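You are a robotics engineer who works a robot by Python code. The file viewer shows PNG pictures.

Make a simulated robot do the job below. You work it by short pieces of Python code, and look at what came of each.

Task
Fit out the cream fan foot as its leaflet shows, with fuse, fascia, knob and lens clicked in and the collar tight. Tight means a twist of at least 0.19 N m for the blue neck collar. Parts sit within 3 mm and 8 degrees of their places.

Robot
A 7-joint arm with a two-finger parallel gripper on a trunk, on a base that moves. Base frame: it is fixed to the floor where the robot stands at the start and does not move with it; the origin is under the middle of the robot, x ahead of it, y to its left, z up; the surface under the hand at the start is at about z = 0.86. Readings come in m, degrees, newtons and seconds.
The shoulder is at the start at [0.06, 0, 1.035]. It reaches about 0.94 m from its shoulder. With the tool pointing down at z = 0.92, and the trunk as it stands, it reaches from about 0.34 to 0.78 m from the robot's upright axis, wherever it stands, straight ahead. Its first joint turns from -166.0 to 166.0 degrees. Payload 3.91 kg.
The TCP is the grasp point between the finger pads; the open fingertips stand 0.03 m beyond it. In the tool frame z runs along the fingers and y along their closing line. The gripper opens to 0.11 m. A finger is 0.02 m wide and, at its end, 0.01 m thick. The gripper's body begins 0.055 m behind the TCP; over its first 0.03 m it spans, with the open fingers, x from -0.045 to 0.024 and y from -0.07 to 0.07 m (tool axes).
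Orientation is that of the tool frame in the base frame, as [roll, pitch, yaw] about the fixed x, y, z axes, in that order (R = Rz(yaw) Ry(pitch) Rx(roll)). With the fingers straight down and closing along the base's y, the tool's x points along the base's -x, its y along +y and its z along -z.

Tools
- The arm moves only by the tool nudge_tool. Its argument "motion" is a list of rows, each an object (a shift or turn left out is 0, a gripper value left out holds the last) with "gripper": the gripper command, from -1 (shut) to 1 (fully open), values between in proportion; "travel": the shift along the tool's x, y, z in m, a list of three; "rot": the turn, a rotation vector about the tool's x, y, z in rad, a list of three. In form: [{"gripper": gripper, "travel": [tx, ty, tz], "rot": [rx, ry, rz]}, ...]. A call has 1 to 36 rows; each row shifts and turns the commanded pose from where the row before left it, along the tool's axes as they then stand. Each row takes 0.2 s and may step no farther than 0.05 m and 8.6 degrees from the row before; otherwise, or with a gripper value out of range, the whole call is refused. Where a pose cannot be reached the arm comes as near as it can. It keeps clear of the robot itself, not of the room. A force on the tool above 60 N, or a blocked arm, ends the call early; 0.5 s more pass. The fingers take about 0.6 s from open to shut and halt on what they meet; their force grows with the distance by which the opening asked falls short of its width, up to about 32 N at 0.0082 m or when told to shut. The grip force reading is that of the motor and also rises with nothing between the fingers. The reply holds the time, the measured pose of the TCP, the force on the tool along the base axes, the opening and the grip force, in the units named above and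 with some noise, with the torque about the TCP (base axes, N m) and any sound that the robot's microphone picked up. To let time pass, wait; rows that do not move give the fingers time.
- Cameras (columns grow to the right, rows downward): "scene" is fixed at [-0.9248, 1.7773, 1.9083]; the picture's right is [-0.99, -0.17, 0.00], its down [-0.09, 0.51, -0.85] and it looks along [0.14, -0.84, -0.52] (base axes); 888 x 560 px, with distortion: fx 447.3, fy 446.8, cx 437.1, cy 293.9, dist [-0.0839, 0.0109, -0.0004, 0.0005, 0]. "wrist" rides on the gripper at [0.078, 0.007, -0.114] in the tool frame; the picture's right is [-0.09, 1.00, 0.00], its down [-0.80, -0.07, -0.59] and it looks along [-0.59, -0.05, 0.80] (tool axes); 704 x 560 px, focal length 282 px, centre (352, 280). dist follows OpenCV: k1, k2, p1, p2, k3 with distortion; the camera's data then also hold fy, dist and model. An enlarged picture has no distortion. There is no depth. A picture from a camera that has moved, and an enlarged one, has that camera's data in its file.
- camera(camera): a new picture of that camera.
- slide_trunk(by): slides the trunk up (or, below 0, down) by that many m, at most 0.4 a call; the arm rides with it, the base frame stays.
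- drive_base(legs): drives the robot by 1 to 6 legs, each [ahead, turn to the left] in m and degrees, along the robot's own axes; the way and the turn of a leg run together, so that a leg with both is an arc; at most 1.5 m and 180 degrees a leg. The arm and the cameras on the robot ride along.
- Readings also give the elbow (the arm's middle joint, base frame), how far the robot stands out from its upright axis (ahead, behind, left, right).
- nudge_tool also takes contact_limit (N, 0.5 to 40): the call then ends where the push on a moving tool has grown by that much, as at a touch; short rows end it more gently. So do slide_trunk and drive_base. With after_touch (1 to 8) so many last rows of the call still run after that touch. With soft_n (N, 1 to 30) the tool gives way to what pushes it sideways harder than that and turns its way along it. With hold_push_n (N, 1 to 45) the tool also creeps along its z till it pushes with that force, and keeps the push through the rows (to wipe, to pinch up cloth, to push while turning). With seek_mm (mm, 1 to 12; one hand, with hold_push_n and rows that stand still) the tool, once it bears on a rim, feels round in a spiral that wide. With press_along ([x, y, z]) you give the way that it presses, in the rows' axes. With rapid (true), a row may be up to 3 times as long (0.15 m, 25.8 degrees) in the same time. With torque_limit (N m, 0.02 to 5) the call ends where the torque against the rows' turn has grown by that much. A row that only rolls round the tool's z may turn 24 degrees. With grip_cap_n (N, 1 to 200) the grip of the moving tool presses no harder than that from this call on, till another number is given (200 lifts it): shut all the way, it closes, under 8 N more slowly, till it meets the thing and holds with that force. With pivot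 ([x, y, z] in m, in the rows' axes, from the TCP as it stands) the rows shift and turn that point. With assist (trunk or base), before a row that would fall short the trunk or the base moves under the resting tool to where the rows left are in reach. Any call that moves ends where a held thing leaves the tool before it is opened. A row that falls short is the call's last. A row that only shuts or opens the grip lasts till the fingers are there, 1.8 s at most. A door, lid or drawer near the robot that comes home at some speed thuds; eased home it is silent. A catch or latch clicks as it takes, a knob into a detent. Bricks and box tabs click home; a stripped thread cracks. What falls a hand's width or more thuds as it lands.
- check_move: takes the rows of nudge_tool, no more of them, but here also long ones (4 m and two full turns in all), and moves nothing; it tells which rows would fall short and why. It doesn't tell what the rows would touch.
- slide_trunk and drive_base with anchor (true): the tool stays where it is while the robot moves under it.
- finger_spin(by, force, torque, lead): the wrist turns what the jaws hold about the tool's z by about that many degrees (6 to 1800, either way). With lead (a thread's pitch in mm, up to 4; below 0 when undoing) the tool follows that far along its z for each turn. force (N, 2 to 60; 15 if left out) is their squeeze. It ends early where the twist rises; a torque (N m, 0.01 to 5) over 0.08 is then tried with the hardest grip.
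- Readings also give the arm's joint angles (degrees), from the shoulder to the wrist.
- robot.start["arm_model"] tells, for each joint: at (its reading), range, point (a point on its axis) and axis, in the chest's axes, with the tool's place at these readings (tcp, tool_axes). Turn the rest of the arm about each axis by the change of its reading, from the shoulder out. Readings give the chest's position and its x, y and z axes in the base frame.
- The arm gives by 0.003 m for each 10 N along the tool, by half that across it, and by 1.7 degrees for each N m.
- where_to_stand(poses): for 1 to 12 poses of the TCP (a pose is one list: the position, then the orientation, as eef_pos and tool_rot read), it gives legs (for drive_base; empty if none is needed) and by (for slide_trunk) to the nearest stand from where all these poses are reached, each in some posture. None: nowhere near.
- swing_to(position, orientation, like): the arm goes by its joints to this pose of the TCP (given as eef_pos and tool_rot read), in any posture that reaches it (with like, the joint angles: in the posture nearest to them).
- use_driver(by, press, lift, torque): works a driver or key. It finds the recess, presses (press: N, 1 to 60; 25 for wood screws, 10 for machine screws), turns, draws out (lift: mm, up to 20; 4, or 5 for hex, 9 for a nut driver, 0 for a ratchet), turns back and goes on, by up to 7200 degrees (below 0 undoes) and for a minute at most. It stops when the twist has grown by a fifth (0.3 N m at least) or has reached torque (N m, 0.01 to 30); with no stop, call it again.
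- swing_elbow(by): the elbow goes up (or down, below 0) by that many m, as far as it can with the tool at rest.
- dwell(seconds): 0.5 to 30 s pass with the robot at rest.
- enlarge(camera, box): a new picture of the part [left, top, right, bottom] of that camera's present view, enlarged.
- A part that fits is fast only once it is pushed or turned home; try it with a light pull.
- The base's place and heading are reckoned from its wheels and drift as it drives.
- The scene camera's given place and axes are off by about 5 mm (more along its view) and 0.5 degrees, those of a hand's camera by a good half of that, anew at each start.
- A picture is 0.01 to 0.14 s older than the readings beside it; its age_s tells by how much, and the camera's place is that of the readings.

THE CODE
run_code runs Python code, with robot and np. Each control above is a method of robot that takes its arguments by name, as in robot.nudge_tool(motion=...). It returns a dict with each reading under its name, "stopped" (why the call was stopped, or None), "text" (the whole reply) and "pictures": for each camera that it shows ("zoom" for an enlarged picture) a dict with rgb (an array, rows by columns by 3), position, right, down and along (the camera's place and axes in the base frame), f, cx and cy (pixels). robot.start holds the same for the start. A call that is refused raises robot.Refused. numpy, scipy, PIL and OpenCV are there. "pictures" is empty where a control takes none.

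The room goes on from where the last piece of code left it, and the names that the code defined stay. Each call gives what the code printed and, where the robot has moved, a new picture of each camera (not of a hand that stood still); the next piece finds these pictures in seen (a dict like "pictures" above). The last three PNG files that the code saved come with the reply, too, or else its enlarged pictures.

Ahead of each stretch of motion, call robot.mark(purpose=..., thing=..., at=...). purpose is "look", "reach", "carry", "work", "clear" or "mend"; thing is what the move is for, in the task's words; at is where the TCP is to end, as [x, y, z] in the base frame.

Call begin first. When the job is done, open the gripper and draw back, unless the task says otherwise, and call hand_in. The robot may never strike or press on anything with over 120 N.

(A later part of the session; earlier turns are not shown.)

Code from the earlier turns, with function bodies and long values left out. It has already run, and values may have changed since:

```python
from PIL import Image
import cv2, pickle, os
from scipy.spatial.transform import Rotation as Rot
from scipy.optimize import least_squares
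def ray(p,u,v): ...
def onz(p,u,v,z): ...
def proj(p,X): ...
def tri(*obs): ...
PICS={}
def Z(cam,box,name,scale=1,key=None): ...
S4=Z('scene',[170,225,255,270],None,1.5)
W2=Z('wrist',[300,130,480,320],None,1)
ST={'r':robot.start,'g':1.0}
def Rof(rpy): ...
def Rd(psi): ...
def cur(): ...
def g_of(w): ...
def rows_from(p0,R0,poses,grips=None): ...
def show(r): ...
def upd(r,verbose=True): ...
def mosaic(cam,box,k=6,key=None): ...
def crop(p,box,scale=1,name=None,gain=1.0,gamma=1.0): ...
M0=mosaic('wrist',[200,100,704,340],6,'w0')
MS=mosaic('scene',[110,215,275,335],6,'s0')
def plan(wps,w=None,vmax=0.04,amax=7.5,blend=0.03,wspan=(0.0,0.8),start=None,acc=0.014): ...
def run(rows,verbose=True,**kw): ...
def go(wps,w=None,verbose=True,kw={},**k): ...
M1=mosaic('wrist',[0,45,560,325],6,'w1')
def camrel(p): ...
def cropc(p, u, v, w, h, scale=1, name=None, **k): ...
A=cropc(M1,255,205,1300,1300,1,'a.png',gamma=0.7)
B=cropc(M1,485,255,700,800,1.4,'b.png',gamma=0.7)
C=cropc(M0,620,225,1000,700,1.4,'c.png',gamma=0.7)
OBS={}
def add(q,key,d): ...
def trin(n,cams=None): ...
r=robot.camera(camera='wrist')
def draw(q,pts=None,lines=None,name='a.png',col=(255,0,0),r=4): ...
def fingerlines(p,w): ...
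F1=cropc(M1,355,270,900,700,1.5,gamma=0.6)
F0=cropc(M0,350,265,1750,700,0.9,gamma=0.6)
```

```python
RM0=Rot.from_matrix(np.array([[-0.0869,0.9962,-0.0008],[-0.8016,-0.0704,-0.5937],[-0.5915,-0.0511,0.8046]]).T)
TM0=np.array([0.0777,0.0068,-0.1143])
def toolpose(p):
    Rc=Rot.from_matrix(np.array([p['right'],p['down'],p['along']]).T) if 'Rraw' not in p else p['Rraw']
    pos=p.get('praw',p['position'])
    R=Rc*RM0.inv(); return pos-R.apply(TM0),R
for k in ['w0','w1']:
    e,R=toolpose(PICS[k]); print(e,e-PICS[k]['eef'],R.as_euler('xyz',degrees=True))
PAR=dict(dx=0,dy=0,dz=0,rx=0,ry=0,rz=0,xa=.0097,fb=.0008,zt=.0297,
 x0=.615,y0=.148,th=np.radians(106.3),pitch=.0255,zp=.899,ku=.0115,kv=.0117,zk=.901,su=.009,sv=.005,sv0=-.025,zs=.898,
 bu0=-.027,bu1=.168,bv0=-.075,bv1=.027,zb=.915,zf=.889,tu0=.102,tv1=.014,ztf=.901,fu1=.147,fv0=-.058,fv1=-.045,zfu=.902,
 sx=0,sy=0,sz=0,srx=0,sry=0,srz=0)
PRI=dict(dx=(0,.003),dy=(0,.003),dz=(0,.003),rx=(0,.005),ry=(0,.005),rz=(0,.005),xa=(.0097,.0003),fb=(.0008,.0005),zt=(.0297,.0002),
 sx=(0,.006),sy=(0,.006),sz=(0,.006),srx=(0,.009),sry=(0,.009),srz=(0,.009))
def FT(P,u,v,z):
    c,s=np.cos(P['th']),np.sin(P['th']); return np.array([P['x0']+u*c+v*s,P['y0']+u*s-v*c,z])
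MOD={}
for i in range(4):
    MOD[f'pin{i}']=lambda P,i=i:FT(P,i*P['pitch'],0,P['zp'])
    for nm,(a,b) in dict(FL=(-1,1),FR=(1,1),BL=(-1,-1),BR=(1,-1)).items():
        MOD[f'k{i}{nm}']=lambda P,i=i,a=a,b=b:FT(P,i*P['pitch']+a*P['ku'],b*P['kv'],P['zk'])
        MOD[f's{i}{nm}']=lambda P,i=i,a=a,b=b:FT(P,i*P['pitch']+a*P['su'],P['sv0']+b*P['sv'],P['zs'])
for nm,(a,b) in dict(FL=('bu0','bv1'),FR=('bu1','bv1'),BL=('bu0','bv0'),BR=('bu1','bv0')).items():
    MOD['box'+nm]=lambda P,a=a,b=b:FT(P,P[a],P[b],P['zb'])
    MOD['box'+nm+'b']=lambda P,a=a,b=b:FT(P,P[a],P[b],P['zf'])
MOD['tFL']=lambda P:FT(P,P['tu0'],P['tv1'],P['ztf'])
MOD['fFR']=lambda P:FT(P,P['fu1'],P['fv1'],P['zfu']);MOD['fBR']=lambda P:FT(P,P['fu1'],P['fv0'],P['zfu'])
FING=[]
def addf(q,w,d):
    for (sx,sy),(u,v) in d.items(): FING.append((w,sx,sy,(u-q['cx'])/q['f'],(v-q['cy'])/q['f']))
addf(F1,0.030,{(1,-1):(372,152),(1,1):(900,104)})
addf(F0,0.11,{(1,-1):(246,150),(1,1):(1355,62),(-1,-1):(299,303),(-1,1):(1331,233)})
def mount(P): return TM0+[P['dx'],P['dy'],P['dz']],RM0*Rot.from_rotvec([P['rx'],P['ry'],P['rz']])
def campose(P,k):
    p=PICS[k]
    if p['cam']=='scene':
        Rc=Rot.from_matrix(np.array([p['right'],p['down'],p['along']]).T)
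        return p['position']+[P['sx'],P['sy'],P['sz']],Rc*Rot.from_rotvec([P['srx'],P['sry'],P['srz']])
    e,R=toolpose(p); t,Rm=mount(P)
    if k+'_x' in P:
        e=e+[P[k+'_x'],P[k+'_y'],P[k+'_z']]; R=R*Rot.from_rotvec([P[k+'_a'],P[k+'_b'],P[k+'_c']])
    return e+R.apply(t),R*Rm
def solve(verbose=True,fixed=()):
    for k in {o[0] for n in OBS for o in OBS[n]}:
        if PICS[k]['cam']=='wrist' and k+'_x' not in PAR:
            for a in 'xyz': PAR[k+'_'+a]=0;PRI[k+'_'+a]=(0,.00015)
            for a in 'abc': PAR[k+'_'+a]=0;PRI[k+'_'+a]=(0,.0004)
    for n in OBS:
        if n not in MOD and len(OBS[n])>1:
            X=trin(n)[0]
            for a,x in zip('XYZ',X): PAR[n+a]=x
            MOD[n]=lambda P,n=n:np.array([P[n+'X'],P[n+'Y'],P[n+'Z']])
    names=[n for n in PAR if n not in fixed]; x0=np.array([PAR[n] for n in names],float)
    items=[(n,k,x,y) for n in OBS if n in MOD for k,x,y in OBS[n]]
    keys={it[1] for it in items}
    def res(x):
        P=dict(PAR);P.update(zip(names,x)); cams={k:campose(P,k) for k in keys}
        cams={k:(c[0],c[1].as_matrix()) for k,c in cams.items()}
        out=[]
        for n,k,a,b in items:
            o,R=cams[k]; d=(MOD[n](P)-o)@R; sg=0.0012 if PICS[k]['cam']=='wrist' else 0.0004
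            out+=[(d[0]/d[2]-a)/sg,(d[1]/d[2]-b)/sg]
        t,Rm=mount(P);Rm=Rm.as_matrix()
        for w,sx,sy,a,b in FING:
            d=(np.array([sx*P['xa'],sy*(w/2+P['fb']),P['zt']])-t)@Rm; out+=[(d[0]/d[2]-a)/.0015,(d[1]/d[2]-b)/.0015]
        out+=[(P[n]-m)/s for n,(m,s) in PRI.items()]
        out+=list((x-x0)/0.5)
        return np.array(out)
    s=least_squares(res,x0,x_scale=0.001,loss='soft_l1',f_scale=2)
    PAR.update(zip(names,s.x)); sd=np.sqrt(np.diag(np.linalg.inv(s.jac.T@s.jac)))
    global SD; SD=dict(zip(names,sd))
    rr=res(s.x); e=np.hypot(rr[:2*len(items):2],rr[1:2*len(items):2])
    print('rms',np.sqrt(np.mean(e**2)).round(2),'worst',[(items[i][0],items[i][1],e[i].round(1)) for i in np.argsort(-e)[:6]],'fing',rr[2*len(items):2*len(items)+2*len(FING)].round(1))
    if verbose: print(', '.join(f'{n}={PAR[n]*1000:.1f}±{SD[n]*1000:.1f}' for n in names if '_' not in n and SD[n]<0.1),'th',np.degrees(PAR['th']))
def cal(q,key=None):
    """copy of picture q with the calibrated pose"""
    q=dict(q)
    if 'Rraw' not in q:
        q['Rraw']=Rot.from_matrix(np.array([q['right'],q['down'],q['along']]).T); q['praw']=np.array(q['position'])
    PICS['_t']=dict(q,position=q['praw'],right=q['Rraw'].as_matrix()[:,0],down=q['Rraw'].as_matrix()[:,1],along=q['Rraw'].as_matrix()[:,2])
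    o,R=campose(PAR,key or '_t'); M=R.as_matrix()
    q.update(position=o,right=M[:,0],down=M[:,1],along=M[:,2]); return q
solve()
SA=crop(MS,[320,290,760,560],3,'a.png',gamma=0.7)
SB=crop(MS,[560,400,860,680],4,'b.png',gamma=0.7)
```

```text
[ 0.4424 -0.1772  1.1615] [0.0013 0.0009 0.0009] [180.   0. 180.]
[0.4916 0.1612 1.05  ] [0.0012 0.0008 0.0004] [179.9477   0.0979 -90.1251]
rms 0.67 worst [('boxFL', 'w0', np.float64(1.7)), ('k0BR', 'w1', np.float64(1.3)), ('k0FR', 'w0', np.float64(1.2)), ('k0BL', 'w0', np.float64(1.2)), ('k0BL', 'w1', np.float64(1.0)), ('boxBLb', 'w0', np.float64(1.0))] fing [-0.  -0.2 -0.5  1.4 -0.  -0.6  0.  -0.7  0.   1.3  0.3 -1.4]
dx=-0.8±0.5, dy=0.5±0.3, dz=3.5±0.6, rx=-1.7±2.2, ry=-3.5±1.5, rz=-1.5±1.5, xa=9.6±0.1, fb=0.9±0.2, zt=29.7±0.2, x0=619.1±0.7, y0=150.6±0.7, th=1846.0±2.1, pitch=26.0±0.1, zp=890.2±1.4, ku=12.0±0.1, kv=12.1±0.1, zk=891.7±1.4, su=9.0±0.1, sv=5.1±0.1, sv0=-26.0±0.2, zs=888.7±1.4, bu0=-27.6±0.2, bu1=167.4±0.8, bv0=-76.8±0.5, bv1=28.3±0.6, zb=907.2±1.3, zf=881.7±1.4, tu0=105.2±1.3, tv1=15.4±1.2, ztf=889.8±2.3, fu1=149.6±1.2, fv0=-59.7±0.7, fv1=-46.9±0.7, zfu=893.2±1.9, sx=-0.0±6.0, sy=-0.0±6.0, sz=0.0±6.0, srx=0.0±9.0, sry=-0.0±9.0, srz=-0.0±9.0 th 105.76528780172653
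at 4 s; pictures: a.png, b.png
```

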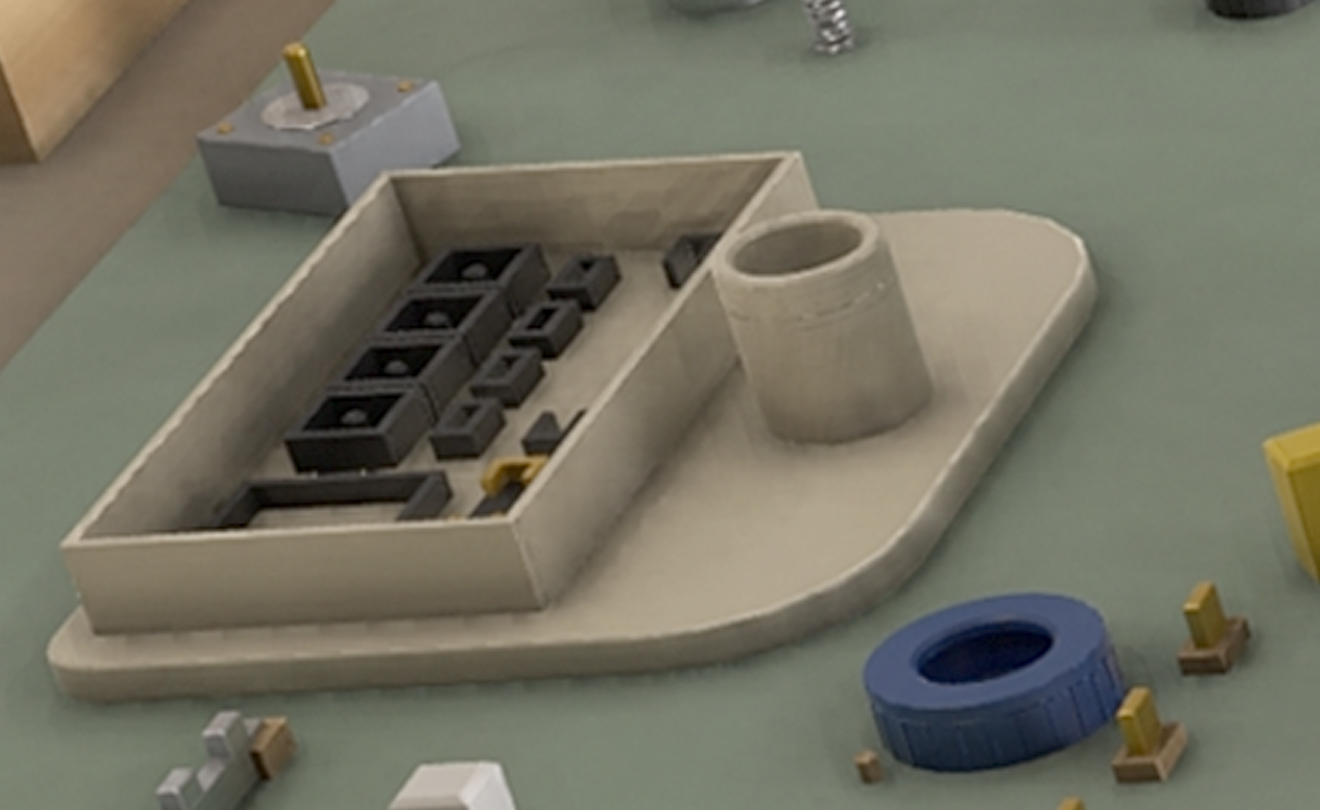

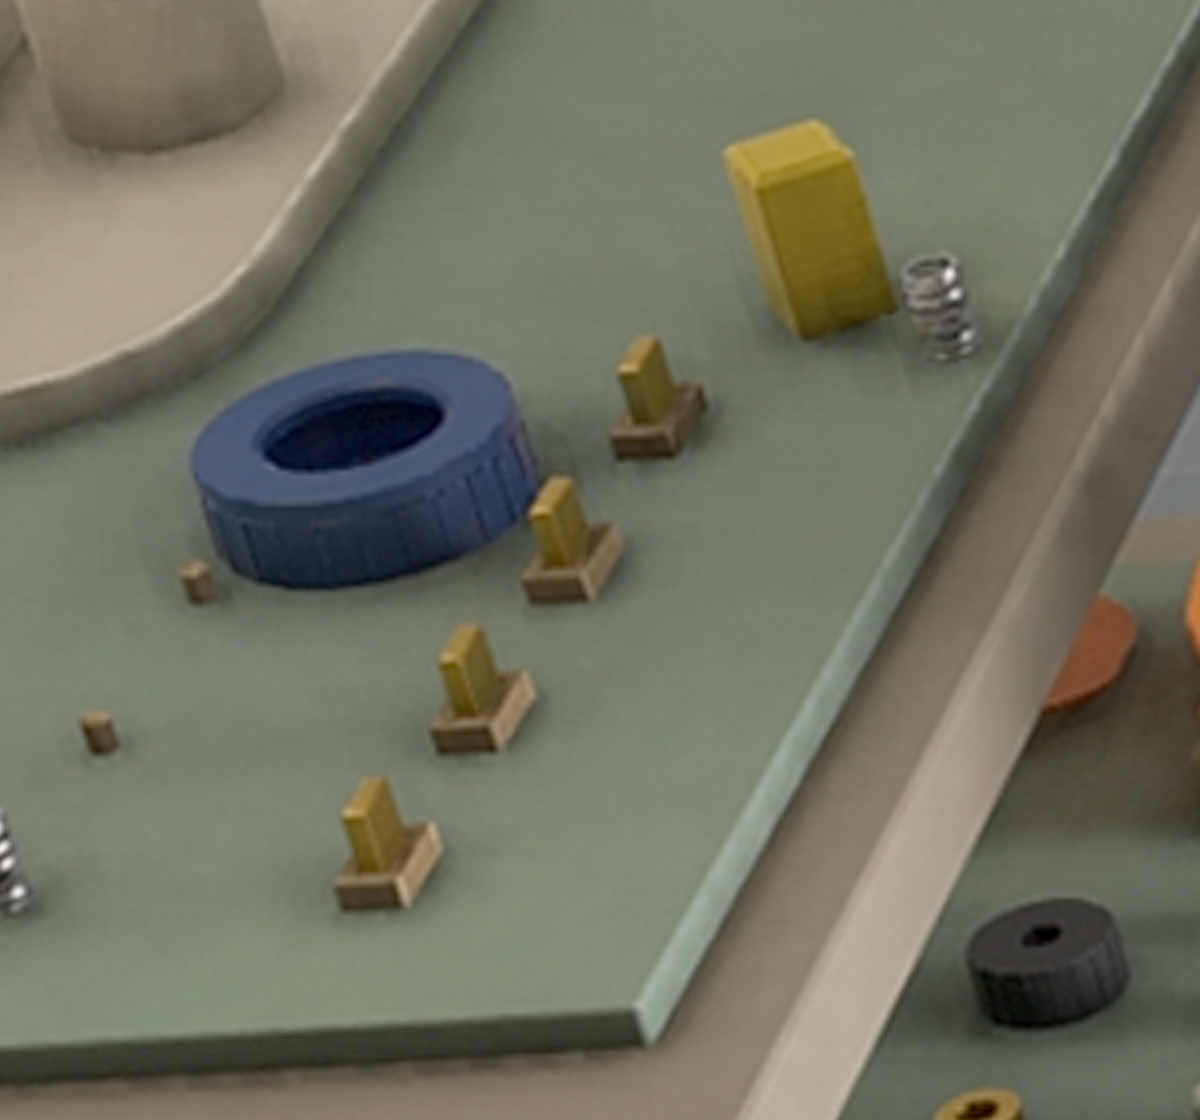

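```python
add(SA,'s0',dict(boxBL=(799,152),boxFL=(386,171),boxFR=(62,546),boxBR=(514,519),boxBRb=(545,607),boxFRb=(94,631),pin0=(476,271),pin1=(437,319),pin2=(398,367),pin3=(356,416),timtop=(295,47)))
add(SB,'s0',dict(c1=(640,355),c2=(551,496),c3=(461,643),c4=(365,797),yel=(791,150),spa=(930,267),peg1=(195,567)))
add(B,'w1',dict(c1=(574,558),c2=(598,830),yel=(768,287),spa=(927,270),peg1=(74,654)))
add(S4,'s0',dict(knob=(805,532),lens=(866,445),red=(1037,355),fhole=(661,428),fasc1=(724,456),fasc2=(812,329)))
add(W2,'w0',dict(knob=(478,234),lens=(342,285),red=(245,215),fhole=(318,426),fasc1=(340,378),fasc2=(166,428)))
solve()
def P3(n): return MOD[n](PAR)
def onzn(n,key,z):
    o,R=campose(PAR,key); x,y=[o_[1:] for o_ in OBS[n] if o_[0]==key][0]; d=R.apply([x,y,1]); return o+d*(z-o[2])/d[2]
for n in ['c1','c2','c3','c4']: print(n,onzn(n,'s0',P3('c1')[2]))
```

```text
rms 2.68 worst [('peg1', 's0', np.float64(23.5)), ('fasc1', 's0', np.float64(2.4)), ('boxFL', 'w0', np.float64(2.0)), ('peg1', 'w1', np.float64(1.4)), ('red', 's0', np.float64(1.4)), ('k0BR', 'w1', np.float64(1.3))] fing [-0.1 -0.1 -0.5  1.4  0.  -0.6 -0.  -0.8  0.   1.3  0.3 -1.4]
dx=-0.7±0.5, dy=0.5±0.2, dz=3.4±0.6, rx=-1.8±2.1, ry=-3.6±1.4, rz=-1.4±1.3, xa=9.6±0.1, fb=0.9±0.2, zt=29.7±0.2, x0=619.0±0.5, y0=150.5±0.6, th=1845.7±1.9, pitch=26.0±0.1, zp=890.4±1.1, ku=12.0±0.1, kv=12.1±0.1, zk=891.9±1.1, su=9.0±0.1, sv=5.1±0.1, sv0=-26.0±0.2, zs=888.9±1.1, bu0=-27.6±0.2, bu1=167.6±0.6, bv0=-76.7±0.3, bv1=28.6±0.4, zb=907.1±1.1, zf=882.1±1.2, tu0=105.2±1.2, tv1=15.4±1.2, ztf=890.0±2.1, fu1=149.5±1.2, fv0=-59.7±0.7, fv1=-46.9±0.7, zfu=893.4±1.7, sx=-1.4±4.9, sy=2.4±5.0, sz=-2.8±4.9, srx=0.5±2.3, sry=-1.1±2.1, srz=-0.3±3.1, c1X=338.3±0.6, c1Y=265.8±0.8, c1Z=886.3±1.3, c2X=325.0±0.7, c2Y=313.8±0.9, c2Z=886.3±1.2,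 yelX=332.7±0.6, yelY=218.4±0.7, yelZ=903.7±1.3, spaX=303.4±0.7, spaY=227.0±0.7, spaZ=886.2±1.3, peg1X=395.4±0.7, peg1Y=298.3±0.9, peg1Z=854.5±1.3, knobX=535.2±0.8, knobY=-69.4±0.6, knobZ=885.5±1.7, lensX=555.5±1.0, lensY=-136.3±0.6, lensZ=886.8±1.8, redX=508.1±0.9, redY=-181.2±0.5, redZ=905.2±2.0, fholeX=647.5±1.3, fholeY=-150.7±0.7, fholeZ=879.4±1.9, fasc1X=616.4±1.4, fasc1Y=-137.5±0.7, fasc1Z=877.4±1.9, fasc2X=641.8±1.6, fasc2Y=-238.5±0.9, fasc2Z=879.5±2.2 th 105.74991185140952
c1 [0.338  0.2655 0.8863]
c2 [0.3246 0.3136 0.8863]
c3 [0.3108 0.3616 0.8863]
c4 [0.2973 0.4097 0.8863]
at 4 s; pictures: none, as the robot has not moved
```

```python
OBS.pop('peg1');MOD.pop('peg1');[PAR.pop('peg1'+a) for a in 'XYZ']
solve(False)
BIAS=np.array([0.0013,0.0008,0.0006])
def cur():
    r=ST['r']; p=r.get('pictures',{}).get('wrist')
    if p is None: p=robot.camera(camera='wrist')['pictures']['wrist']
    return toolpose(p)
PSI=np.degrees(PAR['th'])+180
c1=P3('c1');print(c1,PSI)
robot.mark(purpose='reach',thing='first contact',at=[c1[0],c1[1],0.910])
r=go([([c1[0]+.01,c1[1]-.007,0.985],Rd(PSI)),([c1[0],c1[1],0.935],Rd(PSI))],w=0.012)
print(cur()[0]-r['eef_pos'])
M2=mosaic('wrist',[170,110,520,325],6,'w2')
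A=cropc(M2,352,240,1000,1000,1.2,'a.png',gamma=0.7)
crop(M2,[0,0,M2['rgb'].shape[1],M2['rgb'].shape[0]],0.7,'b.png',gamma=0.7);
```

```text
rms 0.7 worst [('fasc1', 's0', np.float64(2.4)), ('boxFL', 'w0', np.float64(2.0)), ('red', 's0', np.float64(1.3)), ('k0BR', 'w1', np.float64(1.3)), ('fasc1', 'w0', np.float64(1.2)), ('k0BL', 'w0', np.float64(1.2))] fing [-0.  -0.2 -0.5  1.4 -0.  -0.6  0.  -0.8  0.   1.3  0.3 -1.4]
[0.3383 0.2659 0.8862] 285.73827064955003
clock: 5.7 | eef_pos: [0.3357, 0.2666, 0.9349] | tool_rot: [-179.8, -0.1, -74.4] | ft_force: [0.0, 0.4, 0.6] | torque: [-0.02, -0.04, 0.01] | gripper_width: 0.0122 | finger_force: 0.1 | joint angles: [-25.0, 16.4, 21.3, 126.3, -9.8, 38.8, -52.4] | joints allow a turn about the tool's z of: [300.0, -170.0]
  rows 9 err mm [-0.1  0.1  0.2] deg [-0.06 -0.25 -0.05]
[ 0.0025 -0.0006  0.0003]
at 6 s; pictures: scene, wrist, a.png, b.png
```

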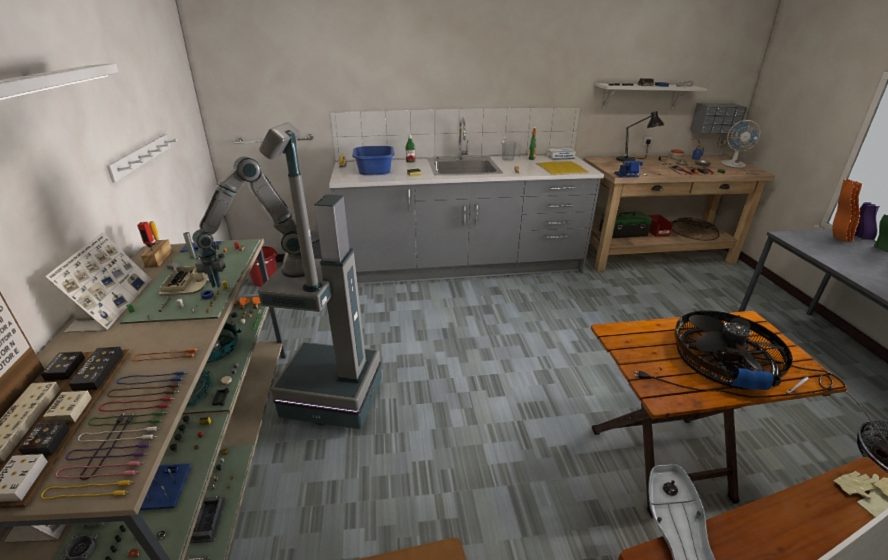

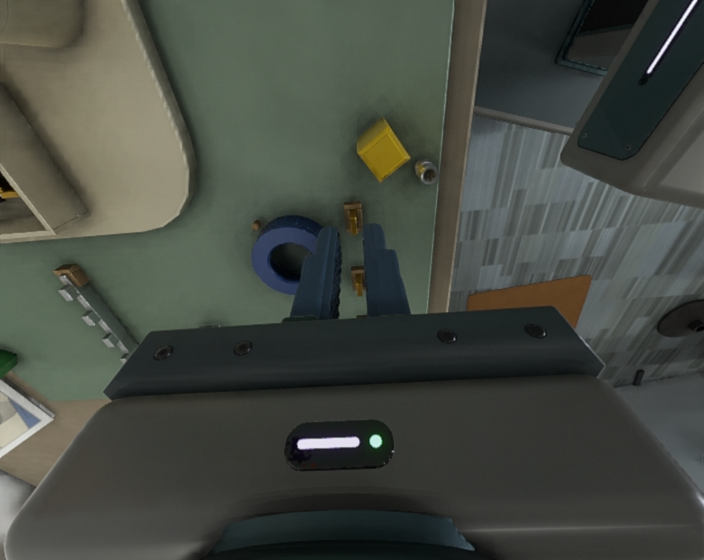

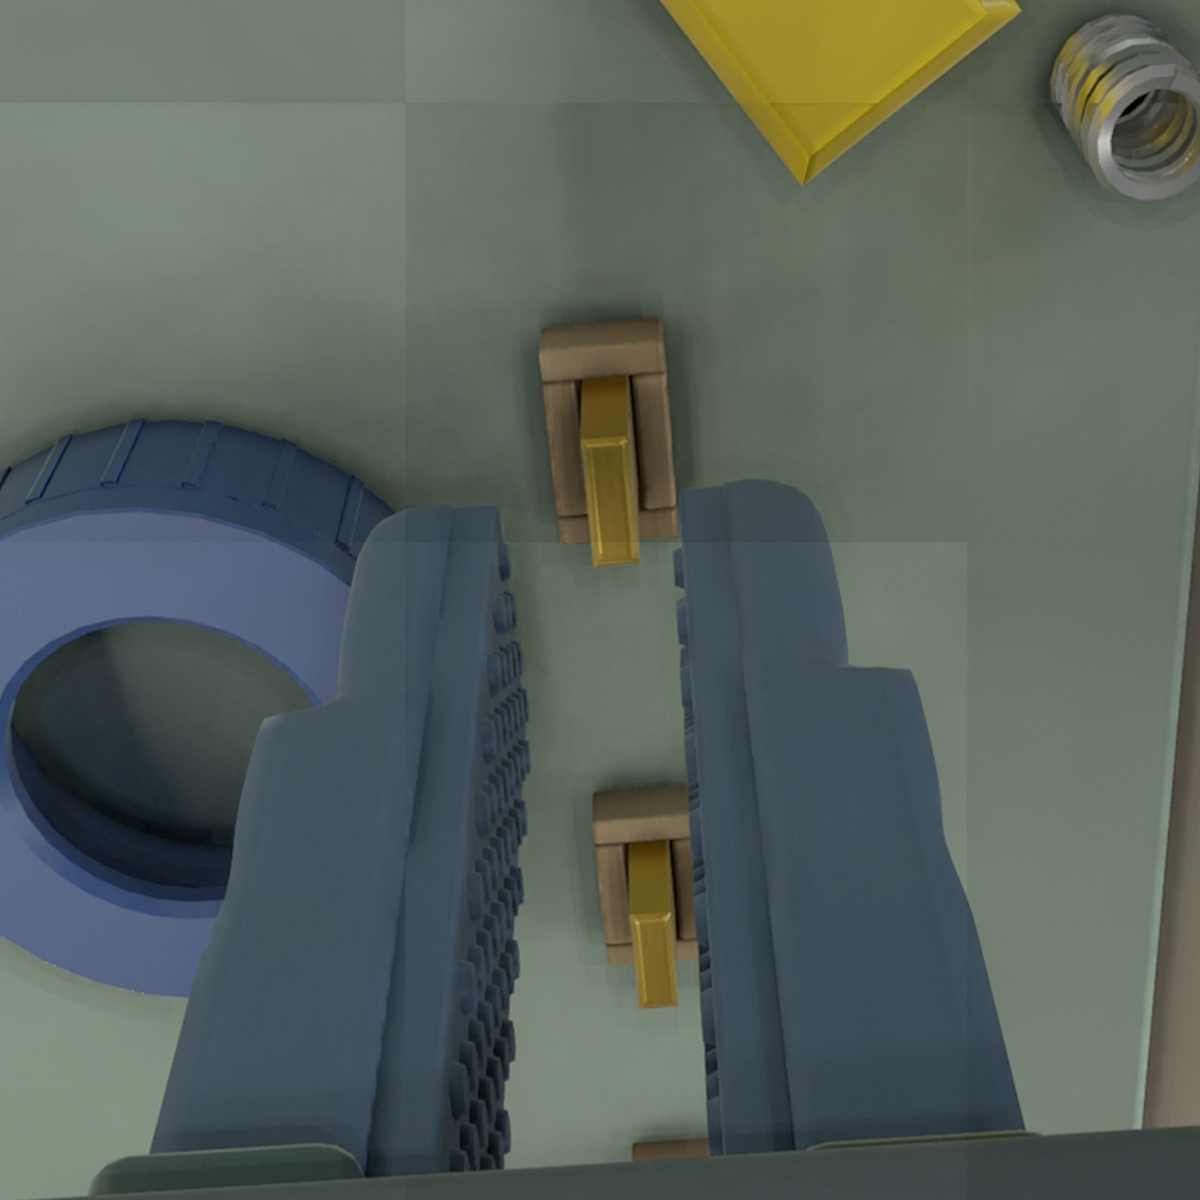

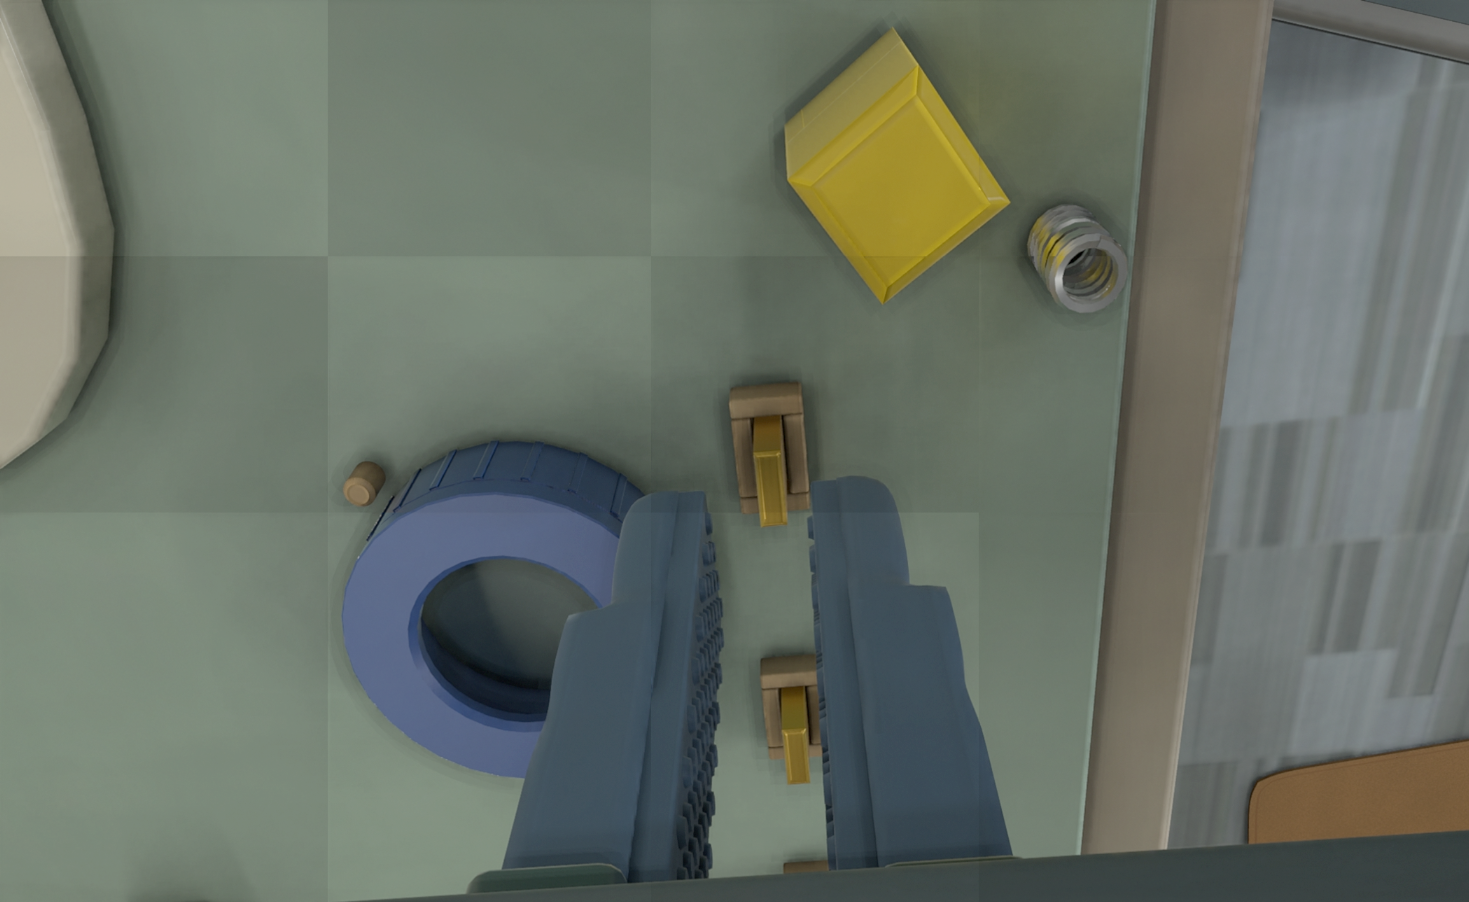

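```python
Bq=crop(M2,[0,0,M2['rgb'].shape[1],M2['rgb'].shape[0]],0.7)
add(A,'w2',dict(c1=(612,502),c2=(656,960)))
add(Bq,'w2',dict(yel=(902,192),spa=(1090,272),peg0=(359,491),yelA=(916,97),yelB=(817,184),yelC=(886,283),yelD=(990,201),yelbA=(893,28),yelbB=(784,126),h1a=(730,402),h1b=(803,398)))
add(B,'w1',dict(peg0=(74,654),yelA=(789,221),yelB=(683,316),yelC=(752,370),yelD=(858,280),yelbA=(659,85),yelbB=(545,197),h1a=(484,474),h1b=(578,448)))
addf(A,0.012,{(1,-1):(496,506),(1,1):(681,490)})
solve()
Ac=cal(A,'w2')
z=P3('c1')[2]
cs=[onz(Ac,u,v,z-0.0003) for u,v in [(583,438),(631,436),(639,564),(594,567)]]
print(np.array(cs),[np.linalg.norm(cs[i]-cs[i-1]) for i in range(4)])
d=(cs[2]+cs[3]-cs[0]-cs[1]);print('ang',np.degrees(np.arctan2(d[1],d[0])))
Bc=cal(Bq,'w2')
def circ(q,pts,z):
    X=np.array([onz(q,u,v,z)[:2] for u,v in pts]); s=np.linalg.lstsq(np.c_[2*X,np.ones(len(X))],(X**2).sum(1),rcond=None)[0]
    r=np.sqrt(s[2]+s[0]**2+s[1]**2); return s[:2],r,np.round((np.linalg.norm(X-s[:2],axis=1)-r)*1000,2)
for z in [.884,.886,.888]:
    print(z,circ(Bc,[(343,620),(380,535),(490,493),(600,522),(400,725),(500,775)],z),circ(cal(B,'w1'),[(90,800),(150,680),(320,623),(430,655),(472,745),(400,870),(245,923),(130,895)],z))
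```

```text
rms 0.76 worst [('yelB', 'w1', np.float64(3.0)), ('fasc1', 's0', np.float64(2.5)), ('boxFL', 'w0', np.float64(2.2)), ('h1a', 'w1', np.float64(1.4)), ('k0BR', 'w1', np.float64(1.3)), ('fasc1', 'w0', np.float64(1.3))] fing [ 0.1 -0.6 -0.3  1.2 -0.2 -1.4  0.3 -0.6 -0.3  0.8  0.3 -1.1  0.5  0.1 -0.2  0.7]
dx=-0.8±0.4, dy=0.1±0.2, dz=3.6±0.5, rx=-2.4±1.9, ry=-1.5±1.1, rz=-3.0±1.2, xa=9.7±0.1, fb=0.9±0.1, zt=29.7±0.2, x0=618.7±0.5, y0=151.1±0.5, th=1847.9±1.7, pitch=26.0±0.1, zp=890.2±1.0, ku=12.0±0.1, kv=12.1±0.1, zk=891.8±1.0, su=9.0±0.1, sv=5.1±0.1, sv0=-26.0±0.2, zs=888.8±1.0, bu0=-27.6±0.2, bu1=167.8±0.6, bv0=-76.6±0.3, bv1=28.7±0.4, zb=906.8±0.9, zf=881.8±1.0, tu0=105.1±1.2, tv1=15.3±1.2, ztf=890.1±2.0, fu1=149.6±1.1, fv0=-59.7±0.7, fv1=-46.9±0.7, zfu=893.3±1.6, sx=-5.8±4.3, sy=1.7±4.9, sz=-5.6±5.0, srx=0.9±2.3, sry=-3.0±2.0, srz=0.7±2.9, c1X=337.6±0.3, c1Y=266.0±0.6, c1Z=885.9±1.0, c2X=323.7±0.4, c2Y=314.4±0.7, c2Z=885.7±1.0, yelX=331.6±0.3, yelY=219.1±0.4, yelZ=902.8±1.0, spaX=302.3±0.4, spaY=227.5±0.4, spaZ=885.5±1.1, knobX=535.4±0.8, knobY=-69.1±0.6, knobZ=885.2±1.5, lensX=555.8±1.0, lensY=-136.0±0.6, lensZ=886.4±1.7, redX=508.6±0.9, redY=-181.1±0.5, redZ=904.6±1.9, fholeX=647.7±1.3, fholeY=-150.3±0.7, fholeZ=879.3±1.8, fasc1X=616.7±1.4, fasc1Y=-137.1±0.6, fasc1Z=877.2±1.8, fasc2X=642.2±1.6, fasc2Y=-238.1±0.8, fasc2Z=879.3±2.1, peg0X=400.3±0.3, peg0Y=283.6±0.6, peg0Z=875.2±1.1, yelAX=332.9±0.3, yelAY=209.2±0.4, yelAZ=905.2±1.1, yelBX=341.4±0.3, yelBY=220.0±0.4, yelBZ=904.1±1.3, yelCX=331.0±0.3, yelCY=229.3±0.5, yelCZ=903.1±1.2, yelDX=321.7±0.4, yelDY=218.2±0.4, yelDZ=903.3±1.2, yelbAX=333.1±0.3, yelbAY=206.8±0.3, yelbAZ=869.6±1.2, yelbBX=344.7±0.3, yelbBY=220.6±0.4, yelbBZ=870.3±1.2, h1aX=345.4±0.3, h1aY=259.6±0.6, h1aZ=872.0±1.4, h1bX=334.8±0.3, h1bY=255.7±0.6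, h1bZ=874.8±1.4 th 105.87527758171561
[[0.3411 0.2608 0.8856]
 [0.3372 0.2598 0.8856]
 [0.3341 0.2715 0.8856]
 [0.338  0.2725 0.8856]] [np.float64(0.012138384330201223), np.float64(0.004049268357317762), np.float64(0.012017212306363136), np.float64(0.003960927209416686)]
ang 104.85797995423523
0.884 (array([0.3729, 0.3024]), np.float64(0.02754269503158461), array([ 0.25, -0.05, -0.03, -0.02, -0.34,  0.17])) (array([0.3715, 0.3022]), np.float64(0.02751453903119734), array([-0.65,  0.7 , -0.23, -0.1 , -0.14,  0.37, -0.24,  0.26]))
0.886 (array([0.3726, 0.301 ]), np.float64(0.02720262530447477), array([ 0.25, -0.04, -0.03, -0.02, -0.34,  0.17])) (array([0.3723, 0.3006]), np.float64(0.027315623044709848), array([-0.65,  0.69, -0.23, -0.1 , -0.14,  0.37, -0.23,  0.26]))
0.888 (array([0.3724, 0.2996]), np.float64(0.026862555577368438), array([ 0.25, -0.04, -0.03, -0.02, -0.33,  0.17])) (array([0.3731, 0.2991]), np.float64(0.02711670705822666), array([-0.64,  0.69, -0.22, -0.09, -0.14,  0.37, -0.23,  0.26]))
at 6 s; pictures: none, as the robot has not moved
```

```python
PSI=np.degrees(PAR['th'])+180
def grip_rows(w,n=1): return [{'gripper':g_of(w)}]*n
def pick(pos,psi,w_close=0.0,R=None,**kw):
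    rows,poses=plan([(pos,R if R is not None else Rd(psi))],vmax=0.015,acc=0.008)
    r=run(rows+[{}]+[{'gripper':g_of(w_close)}],**kw); p,Rr=cur(); print('  at',p,Rr.as_euler('xyz',degrees=True)); return r
c1=P3('c1')
r=pick([c1[0],c1[1],c1[2]+0.0245],PSI-0.3)
def snap(box=(294,187,411,280),name='a.png',scale=1.5,gamma=0.7,key=None):
    p=mosaic('wrist',box,6,key); return crop(p,[0,0,p['rgb'].shape[1],p['rgb'].shape[0]],scale,name,gamma=gamma)
A=snap((294,190,411,283))
```

```text
clock: 7.3 | eef_pos: [0.3367, 0.2638, 0.9099] | tool_rot: [179.7, -0.2, -74.3] | ft_force: [0.4, 0.4, 0.8] | mean force: [0.29, -0.04, 0.53] | torque: [-0.02, -0.02, -0.01] | gripper_width: 0.0027 | finger_force: 32.1 | joint angles: [-25.7, 19.5, 20.4, 127.3, -11.5, 35.2, -51.1] | joints allow a turn about the tool's z of: [290.0, -170.0]
  at [0.3374 0.2649 0.9107] [179.7489  -0.0183 -74.3347]
at 7 s; pictures: scene, wrist, a.png
```

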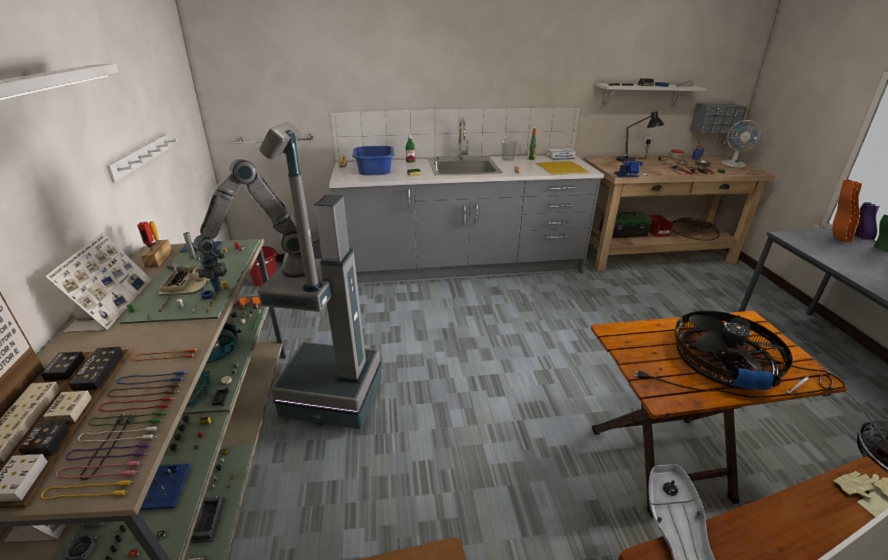

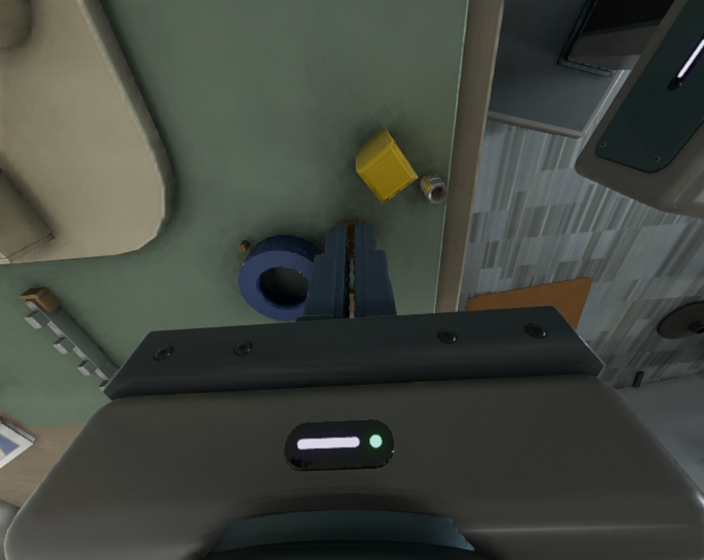

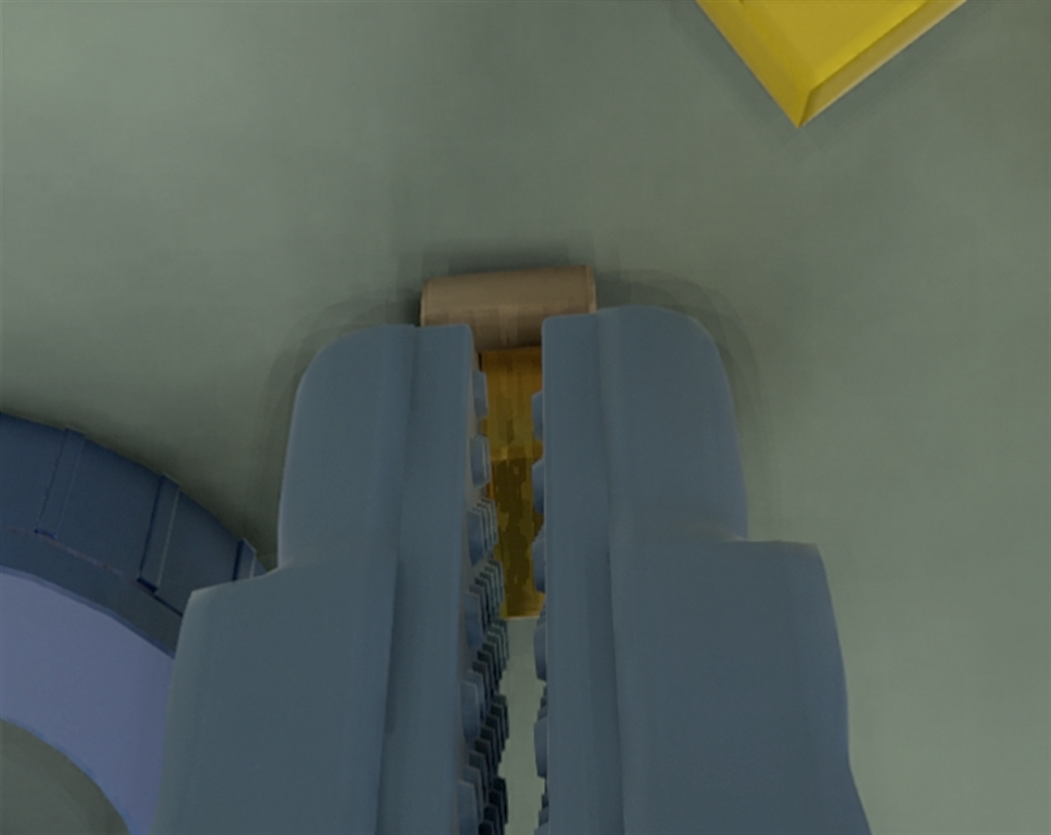

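```python
def totool(q,X):
    e,R=toolpose(q); return R.inv().apply(np.array(X)-e)
Ac=cal(A)
print('pred top near/far',proj(Ac,[P3('c1')+d*np.array([np.cos(PAR['th']),np.sin(PAR['th']),0]) for d in (-.006,.006)]),'seen (517,459),(523,617)')
for u,v in [(517,459),(523,617)]:
    X=onz(Ac,u,v,P3('c1')[2]); print(X,totool(Ac,X))
M3=mosaic('wrist',[210,110,460,325],6,'w3')
B3=crop(M3,[0,0,M3['rgb'].shape[1],M3['rgb'].shape[0]],0.9,gamma=0.7)
draw(cal(B3),pts=[P3(n) for n in ['yelA','yelB','yelC','yelD','yelbA','yelbB','spa','peg0','h1a','h1b']],name='a.png');
```

```text
pred top near/far [[504.2177 431.4827]
 [522.0958 601.8488]] seen (517,459),(523,617)
[0.3381 0.2619 0.8859] [ 0.0031 -0.      0.0249]
[0.3357 0.2728 0.8859] [-0.0081 -0.0006  0.0249]
at 7 s; pictures: a.png
```

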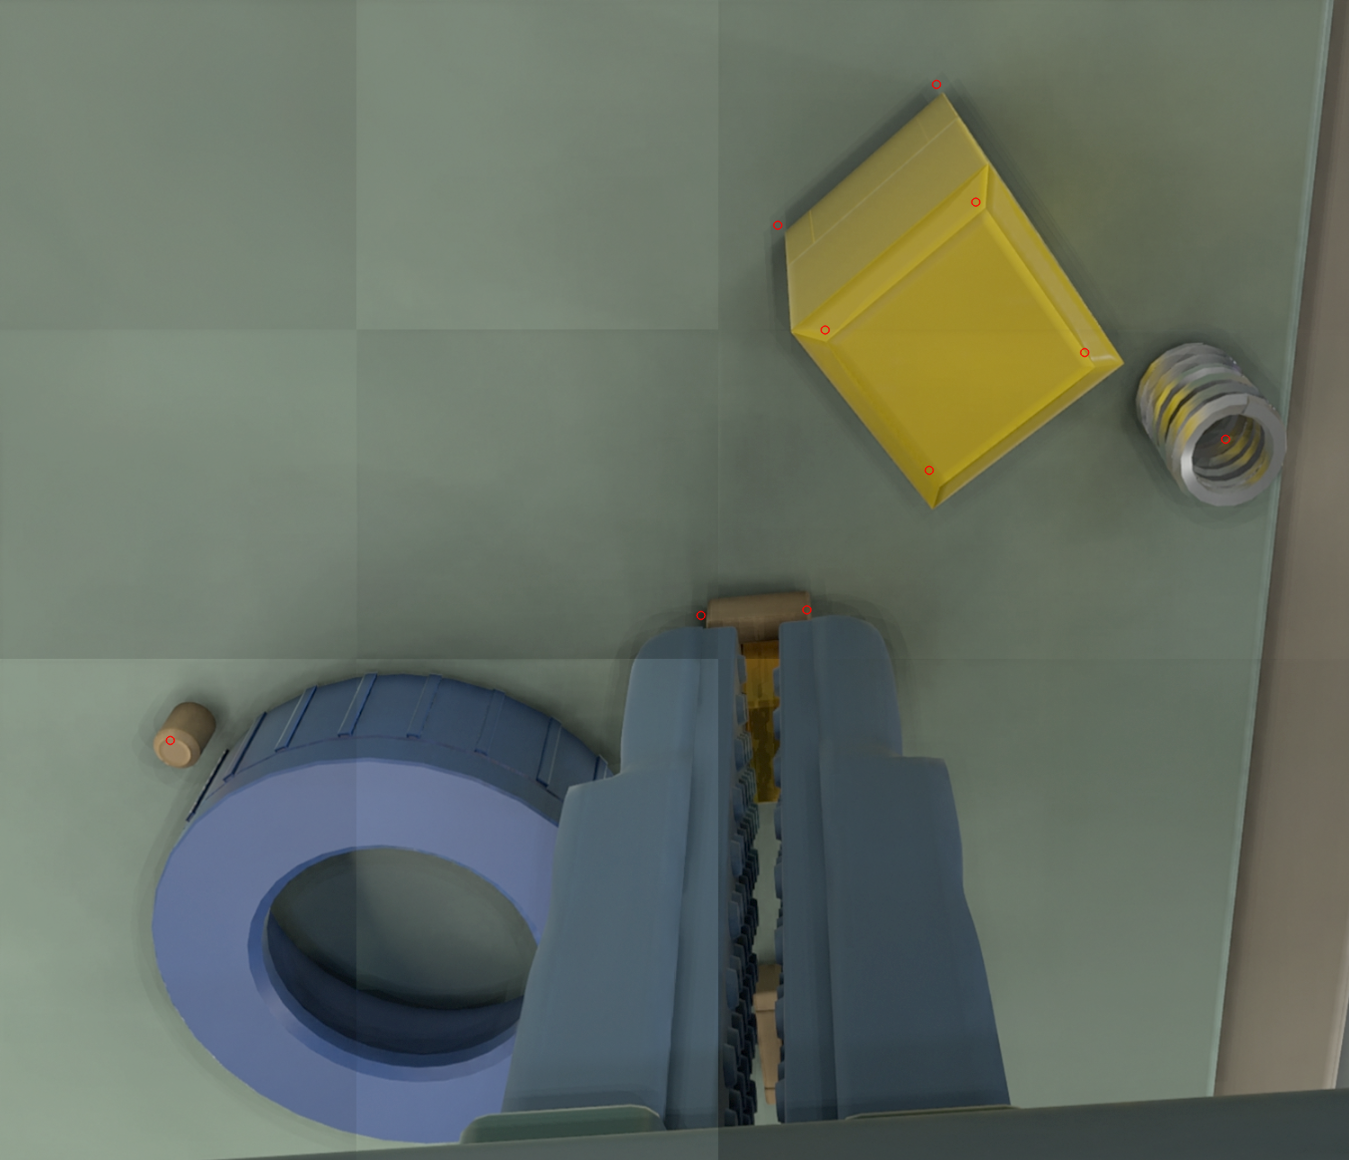

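```python
add(B3,'w3',dict(yelA=(987,208),yelB=(830,341),yelC=(937,483),yelD=(1094,363),yel=(964,353),yelbA=(944,95),yelbB=(785,233),spa=(1233,449),peg0=(174,749)))
OBS['yelB']=[o for o in OBS['yelB'] if o[0]!='w1']
for n in ['h1a','h1b']:
    OBS.pop(n);MOD.pop(n);[PAR.pop(n+a) for a in 'XYZ']
_solve=solve
def solve(verbose=True,fixed=()):
    for k in {o[0] for n in OBS for o in OBS[n]}:
        if PICS[k]['cam']=='wrist':
            for a in 'xyz': PAR.setdefault(k+'_'+a,0);PRI[k+'_'+a]=(0,.0004)
            for a in 'abc': PAR.setdefault(k+'_'+a,0);PRI[k+'_'+a]=(0,.002)
    _solve(verbose,fixed)
solve()
for k in ['w0','w1','w2','w3']: print(k,[round(PAR[k+'_'+a]*1000,2) for a in 'xyzabc'])
PSI=np.degrees(PAR['th'])+180
def slot(i): return FT(PAR,i*PAR['pitch'],PAR['sv0'],PAR['zs'])
off=np.array([-0.002,-0.0002,0.0408])
tgt=slot(3)+[0,0,0.004]-Rd(PSI).apply(off); print(tgt)
p,R=cur()
robot.mark(purpose='carry',thing='first contact',at=list(tgt-[0,0,.011]))
r=go([(p+[0,0,.055],R),([tgt[0],tgt[1],0.975],Rd(PSI)),(tgt,Rd(PSI))],blend=0.025)
M4=mosaic('wrist',[240,60,470,325],6,'w4')
A=crop(M4,[0,0,M4['rgb'].shape[1],M4['rgb'].shape[0]],0.9,gamma=0.6)
def footpts(): return [n for n in MOD if n[:3] in('pin','box') or (n[0] in 'ks' and n[1] in '0123') or n in('tFL','fFR','fBR')]
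draw(cal(A),pts=[P3(n) for n in footpts()],name='a.png');
```

```text
rms 0.71 worst [('fasc1', 's0', np.float64(2.3)), ('boxFL', 'w0', np.float64(1.8)), ('yelA', 'w3', np.float64(1.5)), ('yelB', 'w2', np.float64(1.4)), ('yelA', 'w2', np.float64(1.3)), ('yel', 'w1', np.float64(1.3))] fing [-0.1 -0.5 -0.1  1.2  0.  -1.1 -0.2 -0.8  0.   1.2 -0.1 -1.2  0.1  0.3  0.2  0.8]
dx=-0.7±0.5, dy=-0.0±0.3, dz=3.0±0.5, rx=-0.7±2.5, ry=-0.7±1.8, rz=-1.8±1.6, xa=9.7±0.1, fb=1.0±0.1, zt=29.7±0.2, x0=618.3±0.6, y0=150.8±0.6, th=1847.1±2.0, pitch=26.0±0.1, zp=890.6±1.1, ku=12.0±0.1, kv=12.1±0.1, zk=892.2±1.1, su=9.0±0.1, sv=5.1±0.1, sv0=-26.0±0.2, zs=889.2±1.1, bu0=-27.6±0.2, bu1=167.8±0.6, bv0=-76.6±0.3, bv1=28.5±0.4, zb=907.4±1.0, zf=882.4±1.1, tu0=105.1±1.2, tv1=15.3±1.2, ztf=890.4±2.0, fu1=149.2±1.2, fv0=-59.9±0.7, fv1=-47.1±0.8, zfu=894.2±1.8, sx=-3.3±4.6, sy=2.0±5.0, sz=-2.2±4.9, srx=0.2±2.3, sry=-1.6±2.1, srz=-0.1±3.0, c1X=337.3±0.4, c1Y=265.7±0.6, c1Z=886.8±1.1, c2X=323.5±0.5, c2Y=314.1±0.8, c2Z=886.7±1.1, yelX=331.3±0.4, yelY=219.1±0.5, yelZ=903.9±1.1, spaX=302.1±0.5, spaY=227.3±0.5, spaZ=886.6±1.1, knobX=534.6±0.9, knobY=-69.2±0.6, knobZ=885.7±1.6, lensX=554.9±1.1, lensY=-136.1±0.6, lensZ=886.9±1.8, redX=507.6±1.0, redY=-181.0±0.6, redZ=905.2±1.9, fholeX=646.8±1.4, fholeY=-150.5±0.8, fholeZ=879.5±1.8, fasc1X=615.7±1.4, fasc1Y=-137.3±0.7, fasc1Z=877.5±1.9, fasc2X=641.0±1.7, fasc2Y=-238.2±1.0, fasc2Z=879.6±2.2, peg0X=400.0±0.4, peg0Y=283.3±0.7, peg0Z=876.2±1.1, yelAX=332.6±0.4, yelAY=208.9±0.5, yelAZ=906.3±1.2, yelBX=341.4±0.5, yelBY=219.5±0.9, yelBZ=906.4±3.6, yelCX=330.7±0.4, yelCY=229.1±0.6, yelCZ=904.4±1.2, yelDX=321.5±0.5, yelDY=217.9±0.5, yelDZ=904.6±1.3, yelbAX=332.7±0.4, yelbAY=206.6±0.4, yelbAZ=870.8±1.3, yelbBX=344.3±0.4, yelbBY=220.3±0.5, yelbBZ=871.5±1.3 th 105.8323431500132
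w0 [np.float64(0.06), np.float64(-0.02), np.float64(-0.09), np.float64(1.33), np.float64(0.69), np.float64(1.67)]
w1 [np.float64(-0.26), np.float64(0.14), np.float64(0.24), np.float64(-1.21), np.float64(-0.98), np.float64(-0.47)]
w2 [np.float64(-0.12), np.float64(0.22), np.float64(0.3), np.float64(-0.69), np.float64(-0.1), np.float64(0.12)]
w3 [np.float64(0.36), np.float64(-0.38), np.float64(-0.48), np.float64(0.08), np.float64(0.25), np.float64(-0.37)]
[0.5724 0.2167 0.934 ]
clock: 10.2 | eef_pos: [0.5719, 0.2179, 0.935] | tool_rot: [-180.0, -0.1, -74.3] | ft_force: [-0.4, -0.1, -0.1] | torque: [-0.03, 0.0, 0.0] | gripper_width: 0.0027 | finger_force: 31.9 | joint angles: [-11.6, 36.9, 16.5, 91.0, -12.3, 53.9, -73.5] | joints allow a turn about the tool's z of: [300.0, -130.0]
  rows 12 err mm [ 0.8 -0.9  1.6] deg [-0.04  0.04 -0.22]
at 10 s; pictures: scene, wrist, a.png
```

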